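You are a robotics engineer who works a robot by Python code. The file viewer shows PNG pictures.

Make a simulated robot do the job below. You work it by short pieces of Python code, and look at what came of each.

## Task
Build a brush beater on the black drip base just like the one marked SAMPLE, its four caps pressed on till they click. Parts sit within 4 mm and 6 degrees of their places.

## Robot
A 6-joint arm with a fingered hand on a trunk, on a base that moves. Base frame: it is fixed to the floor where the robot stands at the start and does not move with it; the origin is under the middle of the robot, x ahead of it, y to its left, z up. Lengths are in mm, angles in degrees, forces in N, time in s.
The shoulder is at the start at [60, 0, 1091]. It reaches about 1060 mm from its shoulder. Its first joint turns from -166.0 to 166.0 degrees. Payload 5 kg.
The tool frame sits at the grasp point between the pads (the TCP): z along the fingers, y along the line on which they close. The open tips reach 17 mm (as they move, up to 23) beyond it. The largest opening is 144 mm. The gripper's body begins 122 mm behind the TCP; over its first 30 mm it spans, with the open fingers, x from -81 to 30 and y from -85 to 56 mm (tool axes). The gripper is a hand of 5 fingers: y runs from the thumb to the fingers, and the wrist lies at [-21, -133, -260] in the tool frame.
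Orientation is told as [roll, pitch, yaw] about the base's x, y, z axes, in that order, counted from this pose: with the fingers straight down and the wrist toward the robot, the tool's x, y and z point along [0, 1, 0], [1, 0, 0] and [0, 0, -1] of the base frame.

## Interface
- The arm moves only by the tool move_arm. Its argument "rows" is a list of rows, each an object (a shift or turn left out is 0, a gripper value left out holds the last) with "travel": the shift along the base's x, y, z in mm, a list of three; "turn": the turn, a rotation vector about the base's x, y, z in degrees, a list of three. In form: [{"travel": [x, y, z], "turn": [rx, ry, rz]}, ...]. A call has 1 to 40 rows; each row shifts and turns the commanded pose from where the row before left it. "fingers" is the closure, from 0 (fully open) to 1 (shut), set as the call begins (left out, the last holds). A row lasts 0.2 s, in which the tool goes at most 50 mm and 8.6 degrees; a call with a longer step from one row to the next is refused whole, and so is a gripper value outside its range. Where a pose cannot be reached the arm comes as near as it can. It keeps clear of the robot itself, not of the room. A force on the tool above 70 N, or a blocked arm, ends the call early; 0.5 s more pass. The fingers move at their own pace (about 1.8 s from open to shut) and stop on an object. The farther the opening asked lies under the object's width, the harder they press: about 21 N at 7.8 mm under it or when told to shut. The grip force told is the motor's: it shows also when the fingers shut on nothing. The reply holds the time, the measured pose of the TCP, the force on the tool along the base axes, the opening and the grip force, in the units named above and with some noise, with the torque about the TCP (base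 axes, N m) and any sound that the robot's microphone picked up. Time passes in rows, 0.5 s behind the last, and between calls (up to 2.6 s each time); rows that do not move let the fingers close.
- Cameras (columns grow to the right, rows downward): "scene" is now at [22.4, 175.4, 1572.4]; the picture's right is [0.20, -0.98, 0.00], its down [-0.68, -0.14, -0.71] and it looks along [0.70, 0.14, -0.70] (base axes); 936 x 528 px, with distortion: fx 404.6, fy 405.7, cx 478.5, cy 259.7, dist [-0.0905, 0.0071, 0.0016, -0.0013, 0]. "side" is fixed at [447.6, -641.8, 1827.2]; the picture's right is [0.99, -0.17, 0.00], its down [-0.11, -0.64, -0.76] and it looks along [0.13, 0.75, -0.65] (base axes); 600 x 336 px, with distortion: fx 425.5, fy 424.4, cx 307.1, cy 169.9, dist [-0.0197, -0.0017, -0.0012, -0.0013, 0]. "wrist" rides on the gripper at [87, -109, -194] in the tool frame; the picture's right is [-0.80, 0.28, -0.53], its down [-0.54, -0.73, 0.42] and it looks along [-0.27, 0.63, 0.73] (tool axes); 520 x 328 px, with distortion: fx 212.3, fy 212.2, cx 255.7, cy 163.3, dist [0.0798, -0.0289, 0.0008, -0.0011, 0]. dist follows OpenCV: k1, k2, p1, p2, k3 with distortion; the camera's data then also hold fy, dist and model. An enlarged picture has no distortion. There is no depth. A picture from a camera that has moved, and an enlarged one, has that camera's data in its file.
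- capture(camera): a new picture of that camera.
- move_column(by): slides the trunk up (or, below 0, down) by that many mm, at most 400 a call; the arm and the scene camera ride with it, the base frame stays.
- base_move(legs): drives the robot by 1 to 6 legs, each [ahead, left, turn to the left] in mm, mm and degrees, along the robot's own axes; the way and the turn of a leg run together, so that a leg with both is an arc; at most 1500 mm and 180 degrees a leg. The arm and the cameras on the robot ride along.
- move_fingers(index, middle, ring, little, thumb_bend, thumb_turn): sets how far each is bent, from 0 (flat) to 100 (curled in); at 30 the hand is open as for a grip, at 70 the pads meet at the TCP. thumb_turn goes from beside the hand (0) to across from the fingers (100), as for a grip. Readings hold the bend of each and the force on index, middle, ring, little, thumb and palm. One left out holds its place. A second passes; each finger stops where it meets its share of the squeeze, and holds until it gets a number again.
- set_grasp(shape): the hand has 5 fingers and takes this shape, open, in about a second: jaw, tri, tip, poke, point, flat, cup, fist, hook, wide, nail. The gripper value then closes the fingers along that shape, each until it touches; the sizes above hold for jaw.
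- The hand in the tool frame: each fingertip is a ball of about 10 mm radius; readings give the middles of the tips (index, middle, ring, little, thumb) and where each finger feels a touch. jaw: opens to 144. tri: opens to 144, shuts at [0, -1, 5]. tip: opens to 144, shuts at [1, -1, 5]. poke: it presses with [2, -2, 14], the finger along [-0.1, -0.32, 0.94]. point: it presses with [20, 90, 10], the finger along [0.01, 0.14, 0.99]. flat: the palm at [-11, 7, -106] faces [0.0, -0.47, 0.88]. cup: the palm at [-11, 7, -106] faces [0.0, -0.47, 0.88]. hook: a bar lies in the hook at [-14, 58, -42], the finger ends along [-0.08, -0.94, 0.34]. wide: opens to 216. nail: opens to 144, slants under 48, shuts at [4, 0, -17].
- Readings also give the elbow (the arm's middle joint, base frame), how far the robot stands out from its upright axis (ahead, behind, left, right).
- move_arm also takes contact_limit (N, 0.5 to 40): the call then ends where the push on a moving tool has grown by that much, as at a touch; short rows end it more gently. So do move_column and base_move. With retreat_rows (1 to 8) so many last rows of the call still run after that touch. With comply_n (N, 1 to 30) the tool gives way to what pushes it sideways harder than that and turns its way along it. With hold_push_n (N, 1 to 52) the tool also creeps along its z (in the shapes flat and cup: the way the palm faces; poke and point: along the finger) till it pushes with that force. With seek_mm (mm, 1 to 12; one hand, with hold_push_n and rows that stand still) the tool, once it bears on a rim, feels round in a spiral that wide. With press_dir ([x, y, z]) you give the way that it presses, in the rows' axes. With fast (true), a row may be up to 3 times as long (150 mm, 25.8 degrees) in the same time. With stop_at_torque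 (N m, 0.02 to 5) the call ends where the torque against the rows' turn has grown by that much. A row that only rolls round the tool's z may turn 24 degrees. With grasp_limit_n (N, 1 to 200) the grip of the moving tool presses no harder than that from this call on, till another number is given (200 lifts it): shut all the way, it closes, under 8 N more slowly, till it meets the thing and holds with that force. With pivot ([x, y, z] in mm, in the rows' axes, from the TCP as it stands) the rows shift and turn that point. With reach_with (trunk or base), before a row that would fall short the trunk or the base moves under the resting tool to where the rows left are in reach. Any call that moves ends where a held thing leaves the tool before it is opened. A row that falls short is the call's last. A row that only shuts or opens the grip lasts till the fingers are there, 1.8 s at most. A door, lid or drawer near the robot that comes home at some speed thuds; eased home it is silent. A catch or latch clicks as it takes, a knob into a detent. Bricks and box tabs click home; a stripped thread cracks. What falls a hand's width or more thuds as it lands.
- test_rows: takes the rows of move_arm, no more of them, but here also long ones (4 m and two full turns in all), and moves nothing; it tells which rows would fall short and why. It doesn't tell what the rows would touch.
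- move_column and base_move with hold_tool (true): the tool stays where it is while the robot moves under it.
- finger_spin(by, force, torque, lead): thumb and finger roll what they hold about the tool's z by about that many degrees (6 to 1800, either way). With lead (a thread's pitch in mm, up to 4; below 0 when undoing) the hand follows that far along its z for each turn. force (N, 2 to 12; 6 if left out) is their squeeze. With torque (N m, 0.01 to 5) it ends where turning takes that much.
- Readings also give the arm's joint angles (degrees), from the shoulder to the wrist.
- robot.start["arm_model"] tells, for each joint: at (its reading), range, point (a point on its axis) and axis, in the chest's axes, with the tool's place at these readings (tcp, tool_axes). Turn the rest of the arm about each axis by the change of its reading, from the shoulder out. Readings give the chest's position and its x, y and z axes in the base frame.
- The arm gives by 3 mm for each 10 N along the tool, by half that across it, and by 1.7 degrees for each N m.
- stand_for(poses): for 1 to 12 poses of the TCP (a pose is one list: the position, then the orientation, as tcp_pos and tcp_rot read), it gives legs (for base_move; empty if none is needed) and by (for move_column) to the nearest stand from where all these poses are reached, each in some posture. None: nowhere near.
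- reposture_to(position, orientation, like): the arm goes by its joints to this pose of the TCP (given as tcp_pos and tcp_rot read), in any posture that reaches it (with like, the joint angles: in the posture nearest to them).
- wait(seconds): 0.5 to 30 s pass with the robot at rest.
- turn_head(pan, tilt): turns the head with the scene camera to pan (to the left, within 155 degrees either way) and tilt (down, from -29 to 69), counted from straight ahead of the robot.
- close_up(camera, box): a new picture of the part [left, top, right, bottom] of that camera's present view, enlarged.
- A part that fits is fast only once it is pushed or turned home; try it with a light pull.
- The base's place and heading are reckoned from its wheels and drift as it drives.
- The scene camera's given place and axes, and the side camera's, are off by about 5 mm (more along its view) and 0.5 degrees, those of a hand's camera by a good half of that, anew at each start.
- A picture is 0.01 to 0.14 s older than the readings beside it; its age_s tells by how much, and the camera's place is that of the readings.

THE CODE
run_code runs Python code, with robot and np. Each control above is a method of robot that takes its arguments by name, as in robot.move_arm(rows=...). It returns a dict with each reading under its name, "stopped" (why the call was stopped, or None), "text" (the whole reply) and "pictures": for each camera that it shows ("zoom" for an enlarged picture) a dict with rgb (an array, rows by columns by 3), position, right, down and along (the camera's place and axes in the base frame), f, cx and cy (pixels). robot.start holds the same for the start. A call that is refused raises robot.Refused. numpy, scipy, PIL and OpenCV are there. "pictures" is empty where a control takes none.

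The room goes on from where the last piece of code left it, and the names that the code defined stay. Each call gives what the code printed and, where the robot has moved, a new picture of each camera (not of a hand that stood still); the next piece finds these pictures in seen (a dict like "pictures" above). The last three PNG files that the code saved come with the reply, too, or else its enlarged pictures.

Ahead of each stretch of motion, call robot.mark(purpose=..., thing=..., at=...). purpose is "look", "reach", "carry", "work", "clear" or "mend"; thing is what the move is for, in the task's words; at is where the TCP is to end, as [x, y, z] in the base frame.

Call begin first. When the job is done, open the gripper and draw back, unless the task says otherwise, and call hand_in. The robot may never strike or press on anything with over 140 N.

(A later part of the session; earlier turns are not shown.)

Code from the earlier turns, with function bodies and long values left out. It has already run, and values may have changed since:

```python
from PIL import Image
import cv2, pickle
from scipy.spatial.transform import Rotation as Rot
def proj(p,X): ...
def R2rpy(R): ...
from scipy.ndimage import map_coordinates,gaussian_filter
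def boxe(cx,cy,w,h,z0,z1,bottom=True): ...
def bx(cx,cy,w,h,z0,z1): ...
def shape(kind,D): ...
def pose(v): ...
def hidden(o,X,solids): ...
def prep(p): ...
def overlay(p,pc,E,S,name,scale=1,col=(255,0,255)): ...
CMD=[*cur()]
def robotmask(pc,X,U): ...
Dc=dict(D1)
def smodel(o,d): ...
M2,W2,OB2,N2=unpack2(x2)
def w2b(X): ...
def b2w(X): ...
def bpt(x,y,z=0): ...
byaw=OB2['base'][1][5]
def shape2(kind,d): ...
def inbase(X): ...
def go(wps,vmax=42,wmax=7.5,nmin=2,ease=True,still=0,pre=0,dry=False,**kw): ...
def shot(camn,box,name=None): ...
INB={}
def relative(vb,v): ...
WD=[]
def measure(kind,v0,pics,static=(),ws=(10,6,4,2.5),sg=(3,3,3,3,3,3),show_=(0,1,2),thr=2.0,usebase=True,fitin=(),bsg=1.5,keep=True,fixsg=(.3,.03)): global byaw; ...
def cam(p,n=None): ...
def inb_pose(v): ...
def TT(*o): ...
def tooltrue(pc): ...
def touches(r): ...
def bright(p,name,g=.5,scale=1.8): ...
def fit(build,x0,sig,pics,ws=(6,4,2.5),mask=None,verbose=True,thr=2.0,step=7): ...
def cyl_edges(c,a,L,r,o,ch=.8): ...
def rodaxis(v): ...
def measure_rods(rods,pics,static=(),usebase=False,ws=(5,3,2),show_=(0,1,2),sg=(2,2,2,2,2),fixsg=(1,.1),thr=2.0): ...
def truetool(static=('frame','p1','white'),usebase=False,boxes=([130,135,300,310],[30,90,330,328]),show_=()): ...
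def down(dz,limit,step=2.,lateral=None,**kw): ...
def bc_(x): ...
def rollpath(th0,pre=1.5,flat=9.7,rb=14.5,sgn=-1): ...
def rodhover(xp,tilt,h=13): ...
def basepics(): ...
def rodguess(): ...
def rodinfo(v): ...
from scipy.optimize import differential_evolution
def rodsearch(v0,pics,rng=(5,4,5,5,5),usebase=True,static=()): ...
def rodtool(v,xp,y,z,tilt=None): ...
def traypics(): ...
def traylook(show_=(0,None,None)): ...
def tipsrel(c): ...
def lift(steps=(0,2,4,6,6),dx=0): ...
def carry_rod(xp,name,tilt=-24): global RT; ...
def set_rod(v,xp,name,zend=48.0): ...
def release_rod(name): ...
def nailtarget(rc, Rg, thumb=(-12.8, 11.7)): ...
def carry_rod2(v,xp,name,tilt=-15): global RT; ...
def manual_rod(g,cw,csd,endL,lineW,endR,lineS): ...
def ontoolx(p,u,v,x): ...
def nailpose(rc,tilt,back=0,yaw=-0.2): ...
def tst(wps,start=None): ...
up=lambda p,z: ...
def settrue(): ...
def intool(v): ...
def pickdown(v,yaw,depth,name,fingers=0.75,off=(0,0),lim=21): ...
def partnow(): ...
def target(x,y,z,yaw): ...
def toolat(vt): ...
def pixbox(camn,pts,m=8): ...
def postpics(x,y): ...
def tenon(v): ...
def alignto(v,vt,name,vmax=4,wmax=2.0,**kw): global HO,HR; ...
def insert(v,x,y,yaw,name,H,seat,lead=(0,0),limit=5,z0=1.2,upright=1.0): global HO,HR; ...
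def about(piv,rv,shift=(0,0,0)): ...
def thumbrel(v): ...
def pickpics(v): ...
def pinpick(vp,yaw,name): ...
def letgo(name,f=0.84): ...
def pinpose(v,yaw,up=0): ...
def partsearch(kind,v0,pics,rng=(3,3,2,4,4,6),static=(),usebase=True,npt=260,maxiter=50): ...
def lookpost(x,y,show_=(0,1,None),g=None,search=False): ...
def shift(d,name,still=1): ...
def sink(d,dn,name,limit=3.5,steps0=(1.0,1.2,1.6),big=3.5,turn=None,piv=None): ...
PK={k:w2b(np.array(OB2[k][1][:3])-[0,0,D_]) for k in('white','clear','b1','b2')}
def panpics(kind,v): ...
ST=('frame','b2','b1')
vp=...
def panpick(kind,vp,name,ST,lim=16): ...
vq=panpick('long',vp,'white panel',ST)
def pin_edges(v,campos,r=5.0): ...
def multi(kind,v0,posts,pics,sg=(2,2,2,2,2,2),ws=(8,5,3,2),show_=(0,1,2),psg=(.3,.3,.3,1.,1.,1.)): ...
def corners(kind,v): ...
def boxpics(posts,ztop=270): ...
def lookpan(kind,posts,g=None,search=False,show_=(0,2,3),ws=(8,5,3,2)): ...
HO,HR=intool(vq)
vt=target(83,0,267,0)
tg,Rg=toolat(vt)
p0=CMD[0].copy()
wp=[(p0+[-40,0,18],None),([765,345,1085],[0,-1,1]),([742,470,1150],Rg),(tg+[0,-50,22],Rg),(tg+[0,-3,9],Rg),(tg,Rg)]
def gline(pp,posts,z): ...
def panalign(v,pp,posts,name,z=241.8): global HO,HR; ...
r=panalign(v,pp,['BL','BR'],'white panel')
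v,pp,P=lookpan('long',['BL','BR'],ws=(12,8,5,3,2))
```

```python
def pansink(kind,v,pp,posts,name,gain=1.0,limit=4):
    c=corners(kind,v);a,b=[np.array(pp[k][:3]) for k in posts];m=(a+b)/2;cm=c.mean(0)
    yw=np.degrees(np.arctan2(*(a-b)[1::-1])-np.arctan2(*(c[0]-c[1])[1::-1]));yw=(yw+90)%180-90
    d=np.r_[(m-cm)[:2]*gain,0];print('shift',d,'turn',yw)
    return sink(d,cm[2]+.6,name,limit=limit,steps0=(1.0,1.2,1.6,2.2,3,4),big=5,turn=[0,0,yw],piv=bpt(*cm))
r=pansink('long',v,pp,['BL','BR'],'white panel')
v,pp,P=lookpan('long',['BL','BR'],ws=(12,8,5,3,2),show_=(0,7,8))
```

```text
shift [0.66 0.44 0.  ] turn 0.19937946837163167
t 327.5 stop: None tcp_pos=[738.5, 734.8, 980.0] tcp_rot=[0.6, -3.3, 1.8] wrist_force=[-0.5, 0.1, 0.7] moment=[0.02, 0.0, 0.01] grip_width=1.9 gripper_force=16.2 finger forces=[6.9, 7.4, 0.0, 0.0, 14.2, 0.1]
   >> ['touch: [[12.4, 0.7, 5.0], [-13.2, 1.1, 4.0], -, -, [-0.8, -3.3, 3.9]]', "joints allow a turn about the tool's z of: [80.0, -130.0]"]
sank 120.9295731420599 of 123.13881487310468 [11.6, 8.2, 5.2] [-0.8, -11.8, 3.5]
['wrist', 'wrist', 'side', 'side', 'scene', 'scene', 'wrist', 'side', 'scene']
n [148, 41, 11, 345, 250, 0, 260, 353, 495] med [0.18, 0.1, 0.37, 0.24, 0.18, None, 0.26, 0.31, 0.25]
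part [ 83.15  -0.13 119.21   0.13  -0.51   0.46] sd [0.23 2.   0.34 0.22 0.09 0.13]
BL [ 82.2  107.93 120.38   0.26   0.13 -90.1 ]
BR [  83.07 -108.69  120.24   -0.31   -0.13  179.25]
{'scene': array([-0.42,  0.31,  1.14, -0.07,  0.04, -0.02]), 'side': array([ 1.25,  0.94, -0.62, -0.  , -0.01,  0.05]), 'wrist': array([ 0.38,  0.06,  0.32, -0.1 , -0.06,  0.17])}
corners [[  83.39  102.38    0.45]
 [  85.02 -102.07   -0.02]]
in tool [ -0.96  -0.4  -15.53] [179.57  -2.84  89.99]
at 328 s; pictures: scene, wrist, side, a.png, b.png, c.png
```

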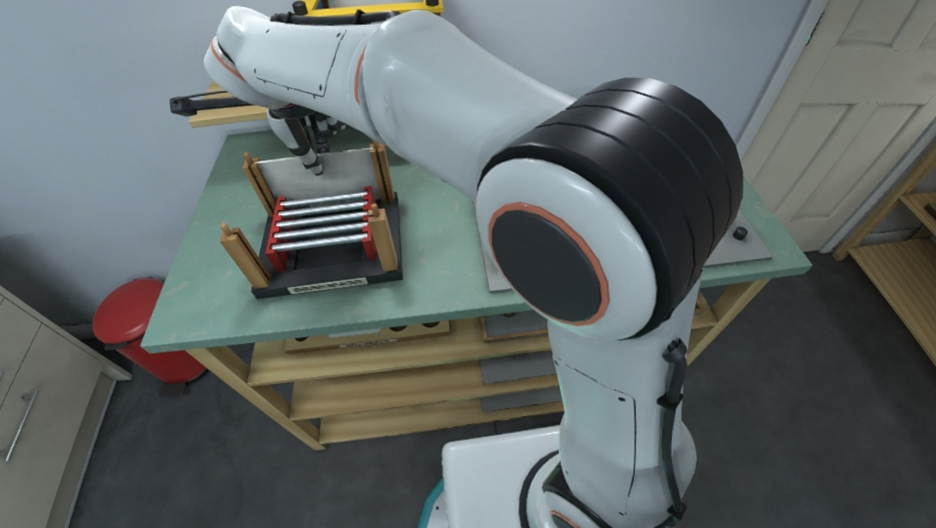

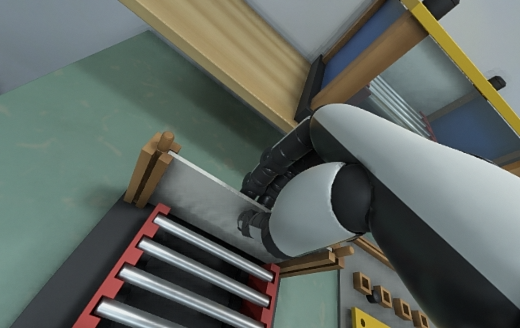

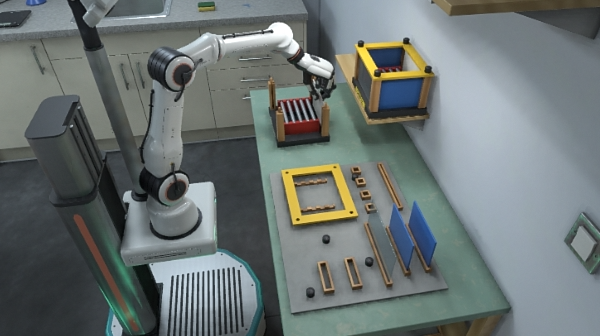

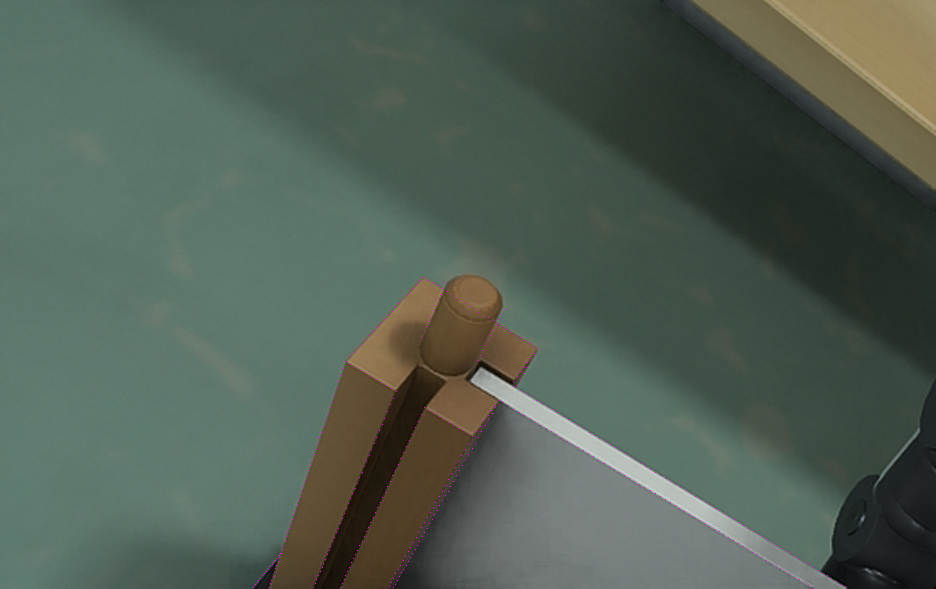

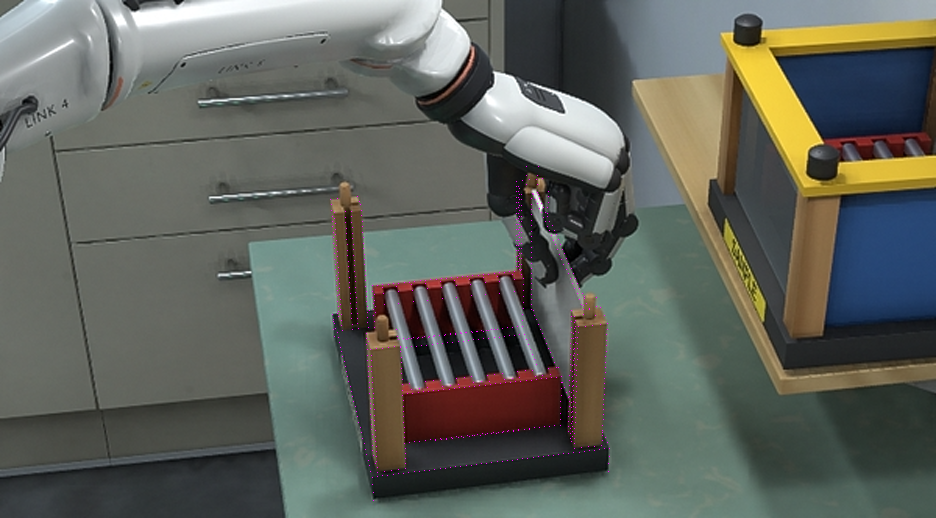

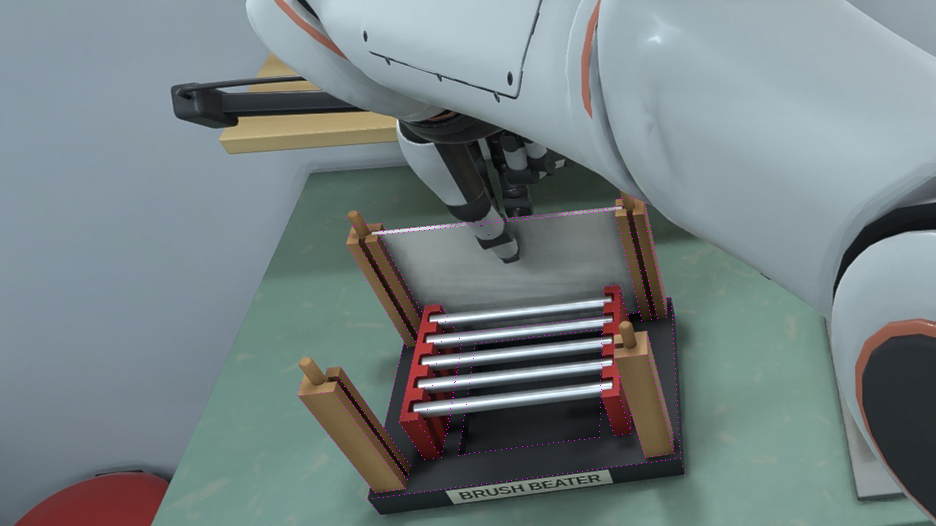

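```python
INB['back']=('long',[82.8,0,119.1,0,0,0])
def topanel(key,name,kind,ST,prev,mid):
    settrue();r=letgo(prev,0.84);p0=CMD[0].copy();tg=PK[key]+[0,0,40]
    robot.mark(purpose='reach',thing=name,at=tg.tolist())
    r=go([(p0+[0,0,30],None)]+mid(p0,tg)+[(tg+[-3,14,16],[0,0,0]),(tg,[0,0,-.1])],vmax=44,still=1);print(r['fingertips'][0],r['joint angles'])
    P=panpics(kind,OB2[key][1])
    vp=measure(kind,OB2[key][1],P,static=ST,usebase=False,sg=(.5,.5,.5,.2,.2,.3),show_=(0,1,None),fixsg=(1,.1),ws=(10,6,3,2))
    t,R=tooltrue(WD[-1][1]);print(t,b2w(CMD[0]),R2rpy(R));return vp
ST=('frame','b2','b1')
vp=topanel('clear','clear panel','long',ST,'white panel',lambda p0,tg:[(p0+[0,-25,70],None),([745,560,1062],[0,-2,1]),([765,250,1045],[0,0,0])])
```

```text
t 329.2 stop: None tcp_pos=[738.1, 734.8, 977.5] tcp_rot=[0.6, -3.2, 1.8] wrist_force=[0.1, -0.7, 0.7] moment=[-0.01, -0.02, -0.01] grip_width=24.3 gripper_force=0.1 finger forces=[0.0, 0.0, 0.1, 0.0, 0.0, 0.0]
   >> ['mean force: [0.14, 0.1, 0.75]', "joints allow a turn about the tool's z of: [80.0, -130.0]"]
[12.3, 21.6, 4.6] [-0.4, -22.2, 3.3]
t 334.1 stop: None tcp_pos=[776.9, 62.4, 999.0] tcp_rot=[0.3, 0.1, -0.3] wrist_force=[-0.1, -0.5, -0.4] moment=[-0.01, -0.01, -0.03] grip_width=24.3 gripper_force=0.0 finger forces=[0.0, 0.0, 0.1, 0.0, 0.1, 0.0]
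   >> ["joints allow a turn about the tool's z of: [130.0, -50.0]"]
   cmd [ 777.78   62.18 1001.34] [ 0.   0.  -0.1] err [-0.63 -0.07 -2.03] [ 0.26  0.09 -0.23] rows 20
[12.3, 21.6, 4.6] [36.8, 20.0, 0.0, 75.5, 7.6, 65.8, -63.0]
n [207, 240, 330] med [0.1, 0.2, 0.15]
pose [773.75  62.77 976.64   0.02  -0.08  -0.06] sd [0.22 0.2  0.2  0.12 0.16 0.14] base moved [0. 0. 0.]
{'scene': array([-0.09, -1.09, -0.14, -0.02,  0.04,  0.08]), 'side': array([-0.17, -0.66,  0.68, -0.02, -0.01,  0.02]), 'wrist': array([-1.05, -0.21, -0.44, -0.08,  0.05,  0.06])}
[771.18  63.44 999.13] [ 772.47   62.62 1000.64] [ 0.13  0.12 -0.31]
at 334 s; pictures: scene, wrist, side, a.png, b.png
```

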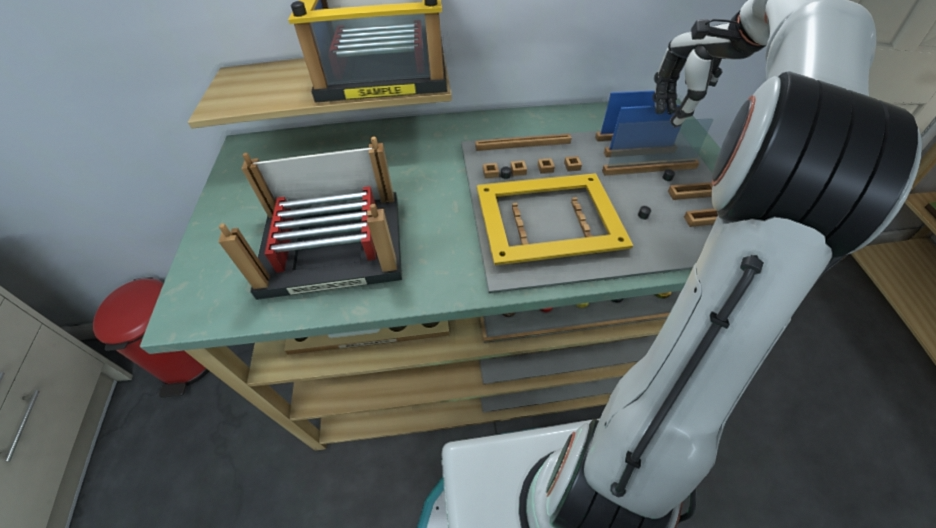

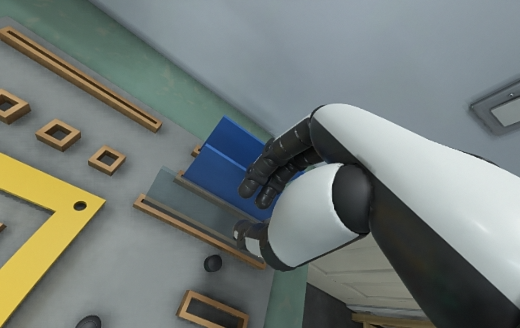

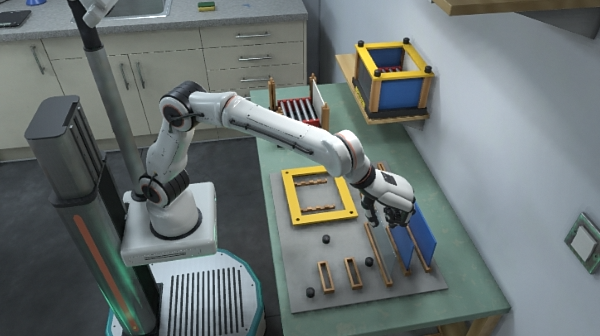

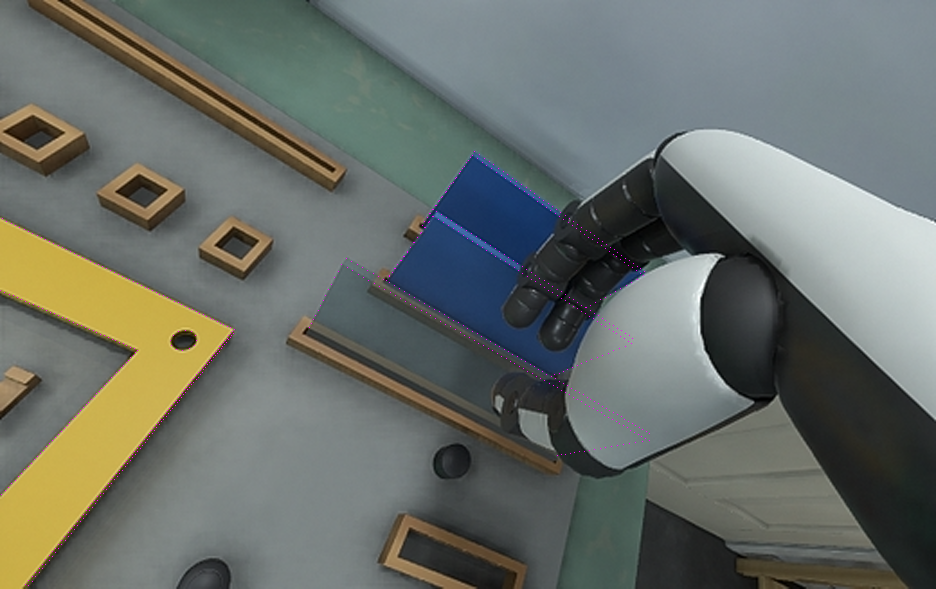

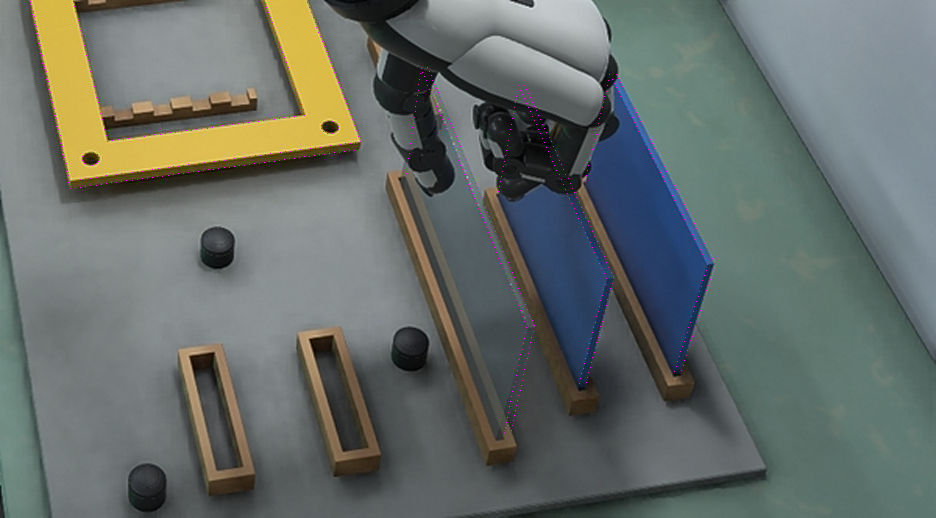

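```python
a0,_=pose(vp)
def ctr(p,name,lo=1,hi=99,scale=1.6):
    im=cv2.resize(np.asarray(p['rgb']).astype(np.uint8),None,fx=scale,fy=scale,interpolation=cv2.INTER_CUBIC).astype(float)
    a,b=np.percentile(im,[lo,hi]);Image.fromarray((np.clip((im-a)/(b-a),0,1)**.8*255).astype(np.uint8)).save(name)
p=shot('side',pixbox('side',[a0+[x,-102,z] for x in(-25,25) for z in(20,-119)],3));ctr(p,'a.png')
p=shot('wrist',pixbox('wrist',[a0+[x,y,z] for x in(-15,15) for y in(80,115) for z in(10,-119)],3));ctr(p,'b.png',scale=1.8)
p=shot('scene',pixbox('scene',[a0+[x,y,z] for x in(-15,15) for y in(60,115) for z in(10,-119)],3));ctr(p,'c.png',scale=1)
```

```text
at 334 s; pictures: a.png, b.png, c.png
```

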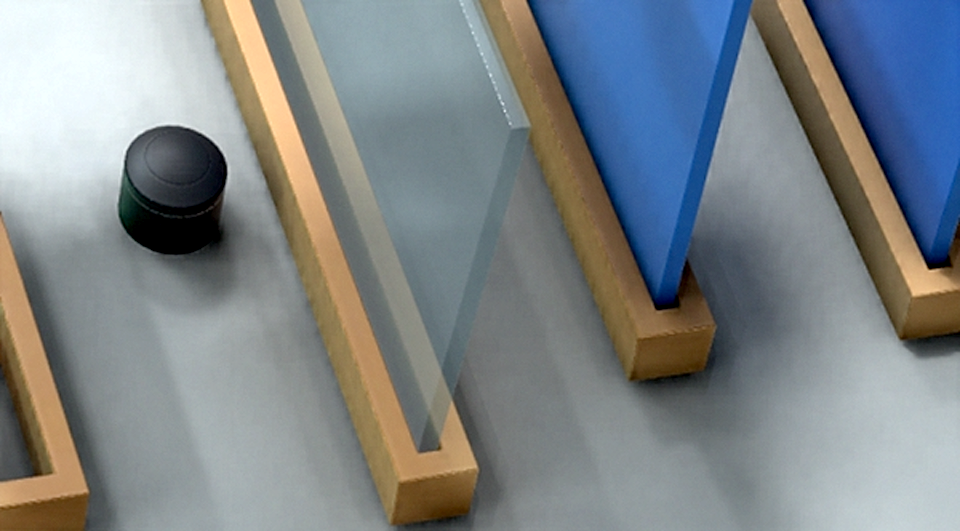

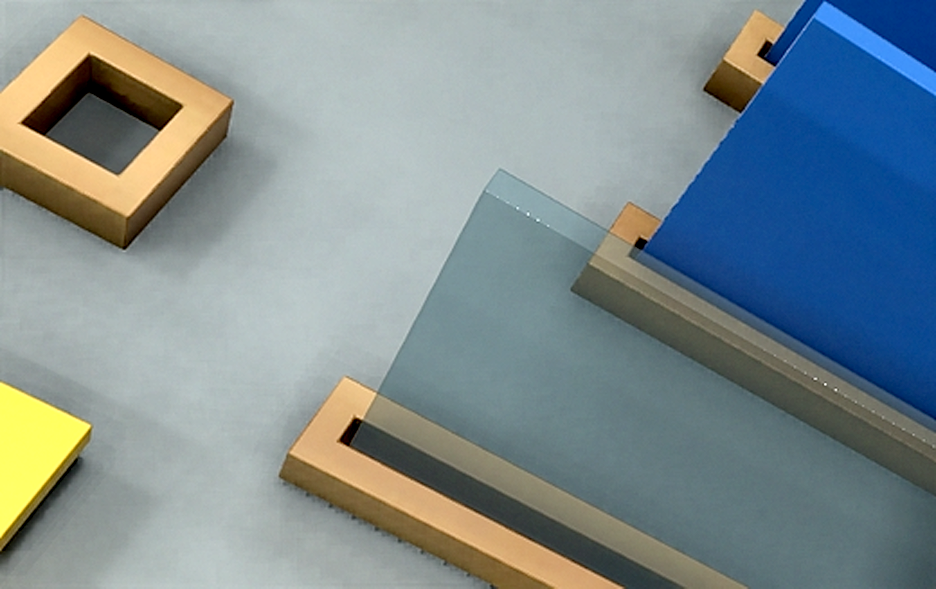

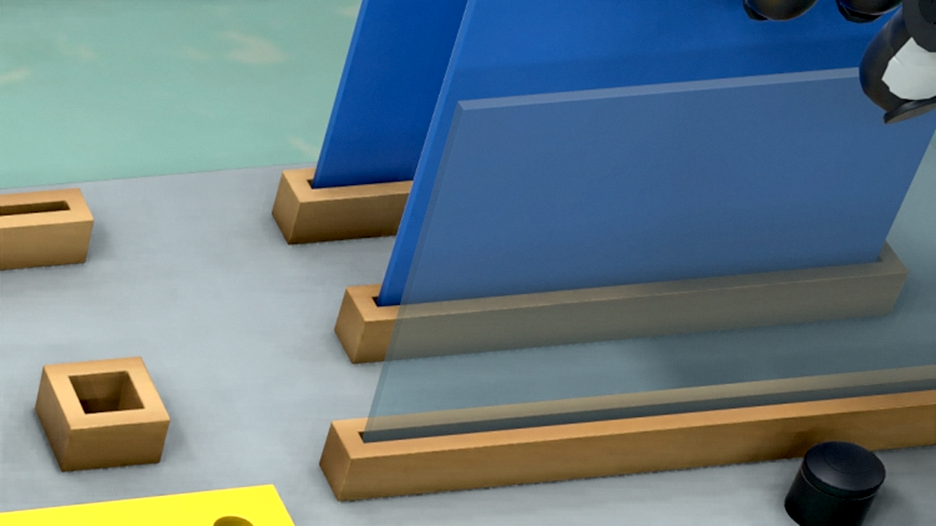

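```python
vp[0]=774.0
vq=panpick('long',vp,'clear panel',ST)
```

```text
t 336.2 stop: None tcp_pos=[779.8, 60.8, 962.6] tcp_rot=[0.3, 0.1, -0.3] wrist_force=[0.1, 0.5, 0.4] moment=[0.0, 0.04, 0.01] grip_width=24.3 gripper_force=0.1 finger forces=[0.0, 0.0, 0.1, 0.1, 0.1, 0.1]
   >> ["joints allow a turn about the tool's z of: [130.0, -60.0]"]
   cmd [779.12  62.31 961.73] [ 0.    0.   -0.06] err [ 0.65 -1.    0.95] [ 0.3   0.12 -0.24] rows 7
[[12.3, 21.6, 4.6], [-13.1, 21.2, 5.5], [-34.5, -10.1, -78.6], [-52.1, -12.2, -87.8], [-0.4, -22.2, 3.3]]
t 337.7 stop: None tcp_pos=[779.8, 60.9, 962.1] tcp_rot=[0.3, 0.1, -0.3] wrist_force=[0.3, 0.0, 0.0] moment=[-0.02, -0.02, 0.02] grip_width=3.6 gripper_force=15.4 finger forces=[3.8, 6.8, 0.0, 0.1, 10.6, 0.0]
   >> ['mean force: [-0.15, 0.09, 0.02]', 'touch: [[11.9, 0.0, 5.2], [-12.6, -0.6, 4.5], -, -, [0.2, -4.3, 2.3]]', "joints allow a turn about the tool's z of: [130.0, -60.0]"]
[[11.9, 7.4, 5.0], [-12.9, 8.5, 5.1], [-35.3, -10.0, -81.7], [-50.1, -10.8, -90.9], [-0.2, -12.7, 3.0]]
t 339.3 stop: None tcp_pos=[779.4, 60.8, 990.8] tcp_rot=[0.3, 0.1, -0.3] wrist_force=[0.5, 0.6, -1.5] moment=[-0.02, 0.0, 0.0] grip_width=3.3 gripper_force=16.1 finger forces=[6.1, 7.0, 0.0, 0.0, 12.8, 0.0]
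   >> ['touch: [[12.0, 1.7, 4.3], [-13.4, -1.5, 5.0], -, -, [-0.5, -3.3, 4.1]]', "joints allow a turn about the tool's z of: [130.0, -50.0]"]
[[11.9, 7.4, 5.0], [-12.0, 6.9, 4.5], [-36.0, -6.1, -92.9], [-53.4, -6.9, -100.1], [-0.2, -12.7, 3.0]]
search [ 771.4    60.34 1005.15    0.87    3.13   -3.06] -465.8 665
n [216, 257, 333] med [0.12, 0.25, 0.22]
pose [ 771.68   59.61 1004.84    0.54    3.02   -3.73] sd [0.25 0.21 0.25 0.12 0.1  0.15] base moved [0. 0. 0.]
{'scene': array([ 0.48, -0.36,  0.25, -0.08,  0.06, -0.06]), 'side': array([ 0.03, -1.02,  0.83, -0.01, -0.  ,  0.03]), 'wrist': array([-1.25, -0.2 ,  0.48, -0.02,  0.09,  0.07])}
[ -2.16  -1.91 -14.46] [-179.6    -2.76   93.43]
at 339 s; pictures: scene, wrist, side, a.png, b.png, c.png
```

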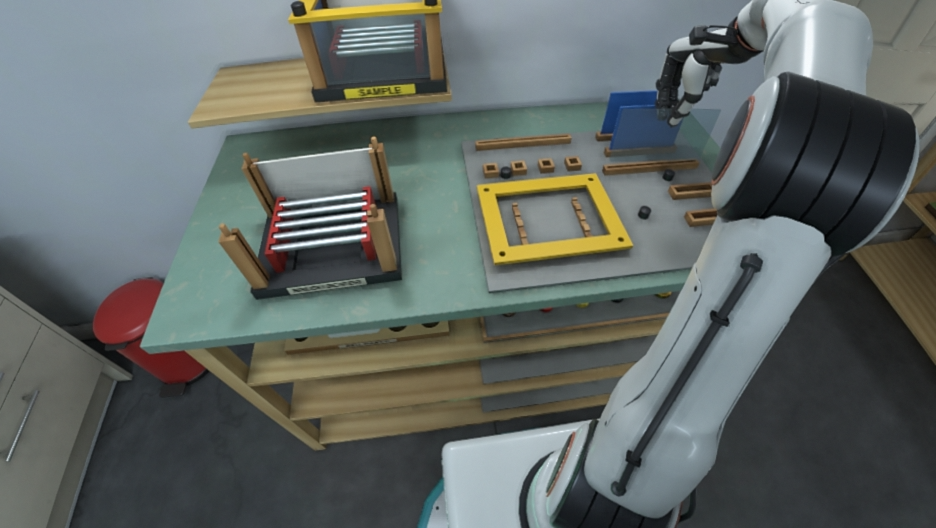

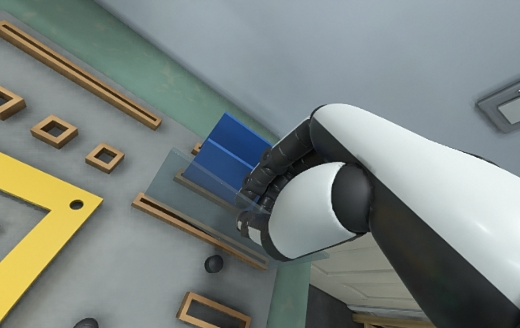

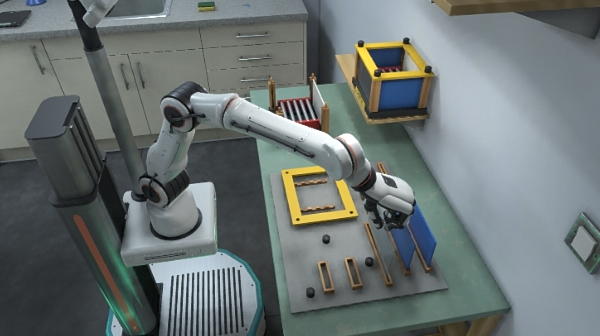

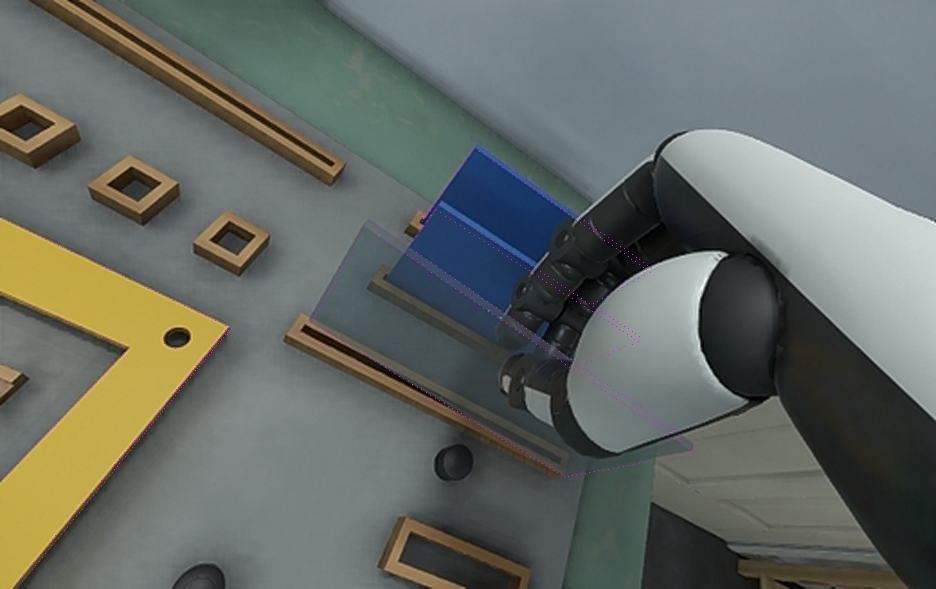

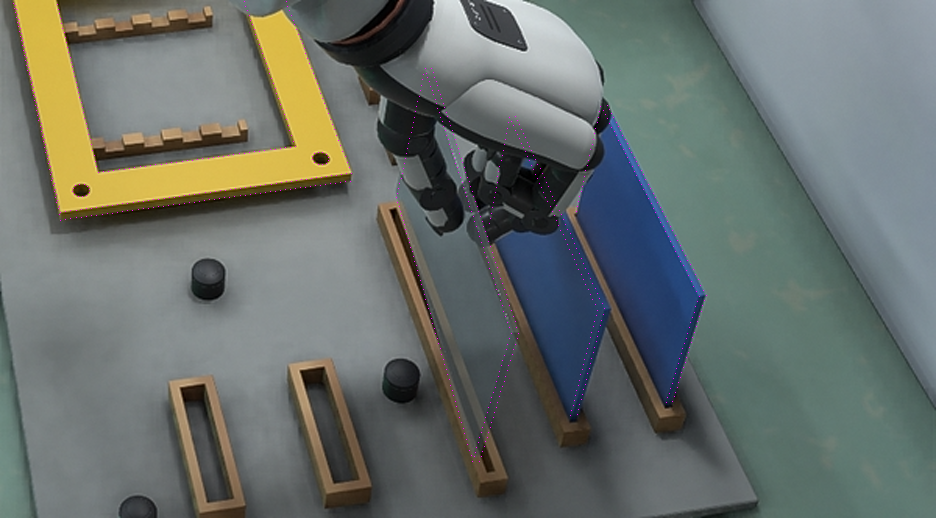

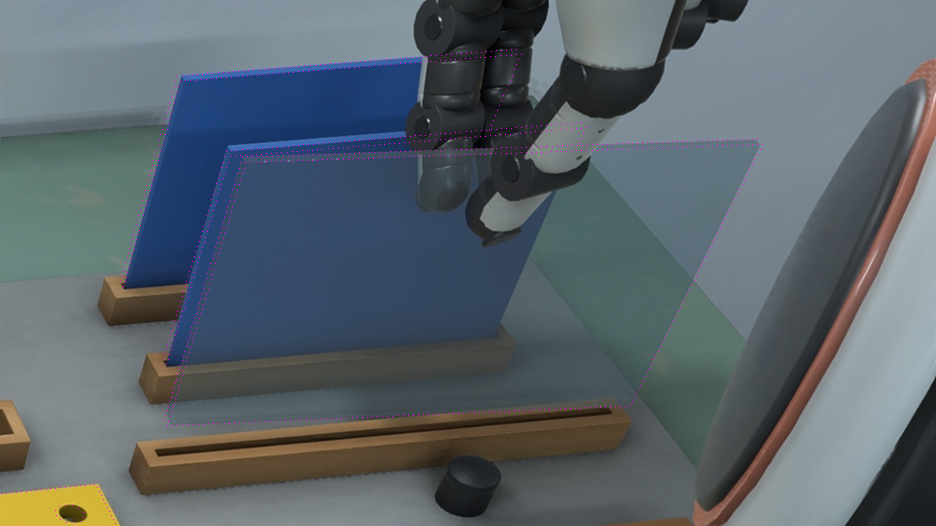

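```python
HO,HR=intool(vq);settrue();del OB2['clear']
vt=target(-83,0,267,0);tg,Rg=toolat(vt);p0=CMD[0].copy();print(tg,R2rpy(Rg))
robot.mark(purpose='carry',thing='clear panel',at=tg.tolist())
wp=[(p0+[-14,16,22],None),([715,230,1085],[0,-1,1]),([635,470,1150],Rg),(tg+[8,-50,22],Rg),(tg+[0,-3,9],Rg),(tg,Rg)]
r=go(wp,vmax=40,still=2);print(r['fingertips'],r['joint angles'])
v,pp,P=lookpan('long',['FL','FR'],search=True)
```

```text
[ 574.64  732.25 1127.88] [-0.57 -2.73  4.87]
t 344.5 stop: None tcp_pos=[576.2, 733.3, 1129.2] tcp_rot=[-0.5, -3.0, 5.0] wrist_force=[0.0, -0.5, -0.9] moment=[0.01, 0.01, 0.01] grip_width=1.6 gripper_force=15.3 finger forces=[4.9, 7.9, 0.1, 0.1, 12.8, 0.0]
   >> ['mean force: [0.26, 0.21, -1.29]', 'touch: [[13.3, 0.4, 5.5], [-10.6, -0.2, 4.0], -, -, [-0.2, -3.5, 3.8]]', "joints allow a turn about the tool's z of: [70.0, -140.0]"]
   cmd [ 574.64  732.25 1127.88] [-0.57 -2.73  4.87] err [1.26 0.96 0.9 ] [ 0.09 -0.23  0.11] rows 23
[[11.6, 9.6, 5.2], [-11.7, 7.1, 5.1], [-36.0, -6.1, -92.9], [-53.4, -6.9, -100.1], [-0.2, -12.7, 3.0]] [-52.1, -6.3, 0.0, 89.9, -54.3, 83.0, 27.2]
['wrist', 'wrist', 'side', 'side', 'scene', 'scene', 'wrist', 'side', 'scene']
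search [ 570.85  733.77 1142.65   -0.07    0.68    0.39] -574.0 823
n [254, 251, 193, 545, 541, 55, 204, 451, 546] med [0.3, 0.26, 0.24, 0.3, 0.29, 0.53, 0.52, 0.34, 0.24]
part [-78.84   4.47 267.46  -0.63   0.84  -1.26] sd [0.2  0.19 0.16 0.06 0.06 0.04]
FL [-83.14 107.65 120.09   0.06  -0.01   0.16]
FR [ -83.61 -108.86  120.41   -0.26   -0.6    90.35]
{'scene': array([-0.09, -0.2 ,  0.43, -0.05,  0.02,  0.05]), 'side': array([ 0.65, -1.25,  0.64,  0.02,  0.08, -0.02]), 'wrist': array([-3.37, -0.03, -2.97, -0.1 , -0.78,  0.04])}
corners [[-78.37 105.39 147.35]
 [-82.84 -99.02 149.62]]
in tool [ -0.09   2.59 -15.37] [179.71  -4.58  94.8 ]
at 345 s; pictures: scene, wrist, side, a.png, b.png, c.png
```

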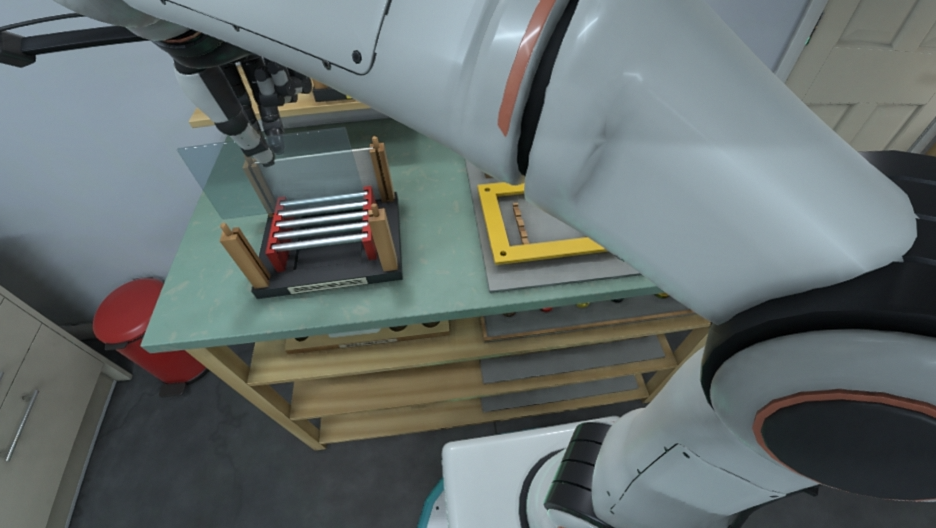

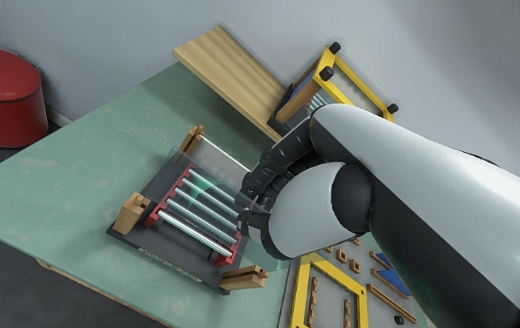

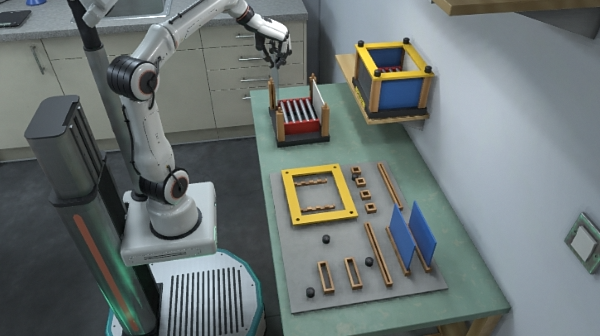

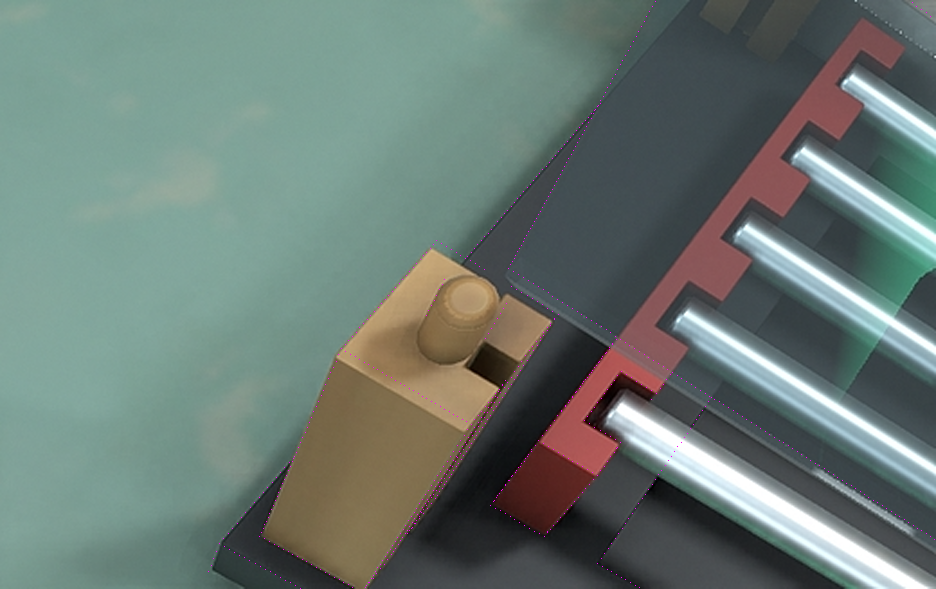

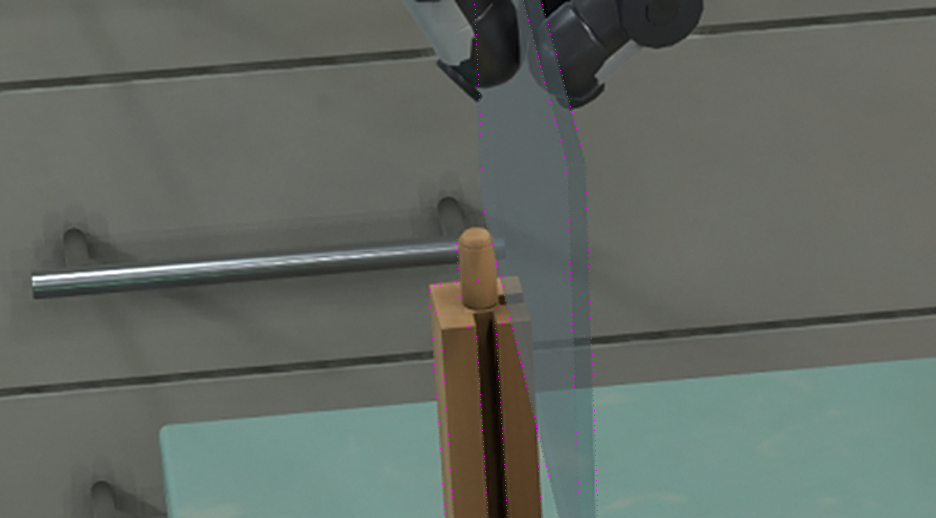

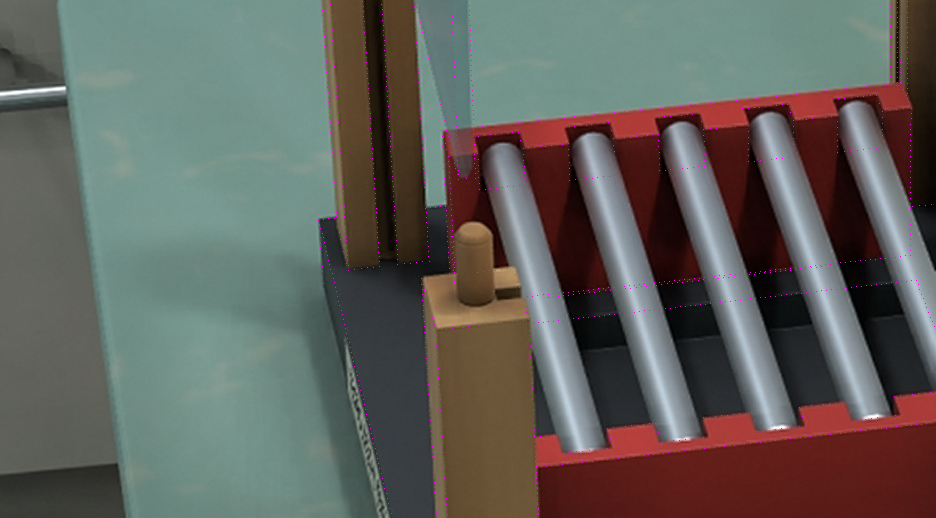

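```python
_shape2=shape2
def shape2(kind,d):
    if kind in('long','short'):
        l=d['Ll'] if kind=='long' else d['Sl'];t=d['pt']
        e=np.array(boxe(0,0,t,l,-116.3,0),float);return e,np.array([bx(0,0,t,l,-116.3,0)],float)
    return _shape2(kind,d)
def camfit(pics,extra=(),ws=(16,10,6,3,2)):
    cs=sorted({p['cam'] for p in pics});st={k:(u[0],inb_pose(u[1])) for k,u in INB.items()};st['base']=OB2['base'];Es,Ss=smodel(st,Dc);Ss=Ss+list(extra);out={}
    for c in cs:
        ps=[p for p in pics if p['cam']==c]
        x,sd=fit(lambda x:(Es,Ss,[cam(p,x) for p in ps]),np.zeros(6),([2]*3+[.2]*3) if c=='wrist' else ([1.5]*3+[.1]*3),ps,ws=ws,mask=robotmask,verbose=False);out[c]=x
    return out
def multi(kind,v0,posts,pics,sg=(2,2,2,2,2,2),ws=(8,5,3,2),show_=(0,1,2),psg=(.3,.3,.3,1.,1.,1.),c0=None,thr=1.5):
    cs=sorted({p['cam'] for p in pics});oth={k:(u[0],inb_pose(u[1])) for k,u in INB.items() if k not in posts};oth['base']=OB2['base']
    Es,Ss=smodel(oth,Dc);e,s=shape2(kind,Dc) if kind else (np.zeros((0,2,3)),np.zeros((0,2,3)));ep,sp=shape('post',Dc);n=len(posts)
    if c0 is None: c0=camfit(pics,[(*pose(v0),s)])
    def pv(k,d):
        u=np.array(INB[k][1],float);Rl=Rot.from_rotvec(np.radians(d[3:6]))*Rot.from_euler('xyz',u[3:],degrees=True)
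        foot=u[:3]-Rot.from_euler('xyz',u[3:],degrees=True).apply([0,0,120])+d[:3]
        return np.r_[foot+Rl.apply([0,0,120]),Rl.as_euler('xyz',degrees=True)]
    def b(x):
        t,R=pose(x[:6]);E=[Es,e@R.T+t];S=Ss+[(t,R,s)];V=[]
        for i,k in enumerate(posts):
            w=inb_pose(pv(k,x[6+6*i:12+6*i]));tp,Rp=pose(w);E.append(ep@Rp.T+tp);S.append((tp,Rp,sp[:2]));V.append(w)
        cams=[cam(p,x[6+6*n+6*cs.index(p['cam']):][:6]) for p in pics];E=np.concatenate(E)
        return [np.concatenate([E]+[pin_edges(w,np.array(c['position'])) for w in V]) for c in cams],S,cams
    x,sd=fit(b,np.r_[v0,np.zeros(6*n),np.concatenate([c0[c] for c in cs])],np.r_[sg,list(psg)*n,([.15]*3+[.02]*3)*len(cs)],pics,ws=ws,mask=robotmask,thr=thr)
    E,S,cams=b(x)
    if 'wrist' in cs:
        j=[p['cam'] for p in pics].index('wrist');WD.append((pics[j],cams[j]))
    for j,nm in zip(show_,'abc'):
        if j is not None: overlay(pics[j],cams[j],E[j],S,nm+'.png',936/pics[j]['rgb'].shape[1])
    out={k:pv(k,x[6+6*i:12+6*i]) for i,k in enumerate(posts)}
    print('part',relative(OB2['base'][1],x[:6]),'sd',sd[:6]);[print(k,u) for k,u in out.items()];print({c:x[6+6*n+6*i:][:6] for i,c in enumerate(cs)})
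    return x[:6],out
def search2(kind,v0,pics,c0,rng,npt=220,maxiter=50):
    st={k:(v[0],inb_pose(v[1])) for k,v in INB.items()};st['base']=OB2['base'];Es,Ss=smodel(st,Dc);e,s=shape2(kind,Dc);t0,R0=pose(v0);Sall=Ss+[(t0,R0,s)]
    cams=[cam(p,c0[p['cam']]) for p in pics]
    L=np.linalg.norm(e[:,1]-e[:,0],axis=1);n=np.maximum(1,np.rint(L/L.sum()*npt*2)).astype(int)
    idx=np.repeat(np.arange(len(e)),n);tt=np.concatenate([(np.arange(k)+.5)/k for k in n]);X0=e[idx,0]+(e[idx,1]-e[idx,0])*tt[:,None];D0=(e[idx,1]-e[idx,0])/L[idx,None];dat=[]
    for p,c in zip(pics,cams):
        g=gaussian_filter(prep(p),(1.1,1.1,0));gy,gx=np.gradient(g,axis=(0,1));X=X0@R0.T+t0;U=proj(c,X);H,W=g.shape[:2]
        ok=~robotmask(c,X,U)&~hidden(np.array(c['position']),X,Sall)&(U[:,0]>5)&(U[:,0]<W-5)&(U[:,1]>5)&(U[:,1]<H-5)
        if ok.sum()>3: dat.append((c,gx,gy,X0[ok],D0[ok],H,W))
    def score(v):
        t,R=pose(v);sc=0
        for c,gx,gy,X,D,H,W in dat:
            U=proj(c,X@R.T+t);d=proj(c,(X+D)@R.T+t)-U;d/=np.linalg.norm(d,axis=1)[:,None]+1e-9
            u=np.clip(np.rint(U[:,0]).astype(int),0,W-1);w=np.clip(np.rint(U[:,1]).astype(int),0,H-1)
            m=np.linalg.norm(gx[w,u]*(-d[:,1:2])+gy[w,u]*d[:,0:1],axis=1);sc+=np.tanh(m/3).sum()
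        return -sc
    so=differential_evolution(score,[(a-b_,a+b_) for a,b_ in zip(v0,rng)],maxiter=maxiter,popsize=18,seed=1,polish=False,tol=1e-4)
    print('search',relative(OB2['base'][1],so.x),round(so.fun,1),sum(len(d[3]) for d in dat));return so.x
def lookpan(kind,posts,g=None,search=False,show_=(0,2,3),ws=(6,4,3,2),rng=(4,3,3,2,3,3),P=None):
    P=P or boxpics(posts);g=partnow() if g is None else g;print([p['cam'] for p in P])
    c0=camfit(P,[(*pose(g),shape2(kind,Dc)[1])])
    if search: g=search2(kind,g,P,c0,rng)
    v,pp=multi(kind,g,posts,P,show_=show_,ws=ws,c0=c0);print('corners',corners(kind,v));o,Ro=intool(v);print('in tool',o,Rot.from_matrix(Ro).as_euler('xyz',degrees=True))
    return v,pp,P
v,pp,P=lookpan('long',['FL','FR'],search=True,show_=(0,1,4),P=P)
```

```text
['wrist', 'wrist', 'side', 'side', 'scene', 'scene', 'wrist', 'side', 'scene']
search [-78.85   3.18 266.81  -0.16   1.25  -1.03] -757.2 903
n [279, 274, 196, 555, 533, 60, 214, 449, 542] med [0.37, 0.21, 0.26, 0.32, 0.3, 1.04, 0.45, 0.34, 0.2]
part [-78.74   3.97 266.98  -0.5    1.28  -1.2 ] sd [0.1  0.13 0.11 0.06 0.05 0.03]
FL [-83.05 107.89 120.07   0.01   0.02   0.13]
FR [ -83.02 -107.63  120.17    0.03    0.15   90.31]
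{'scene': array([-0.61,  0.13,  1.45, -0.08,  0.05,  0.02]), 'side': array([ 1.5 , -1.03,  0.7 ,  0.  ,  0.04,  0.04]), 'wrist': array([ 2.  ,  1.02, -0.31, -0.21, -0.06, -0.01])}
corners [[-79.3  105.19 147.12]
 [-83.54 -99.23 148.91]]
in tool [ -0.9   -0.63 -13.82] [179.96  -4.3   94.69]
at 345 s; pictures: a.png, b.png, c.png
```

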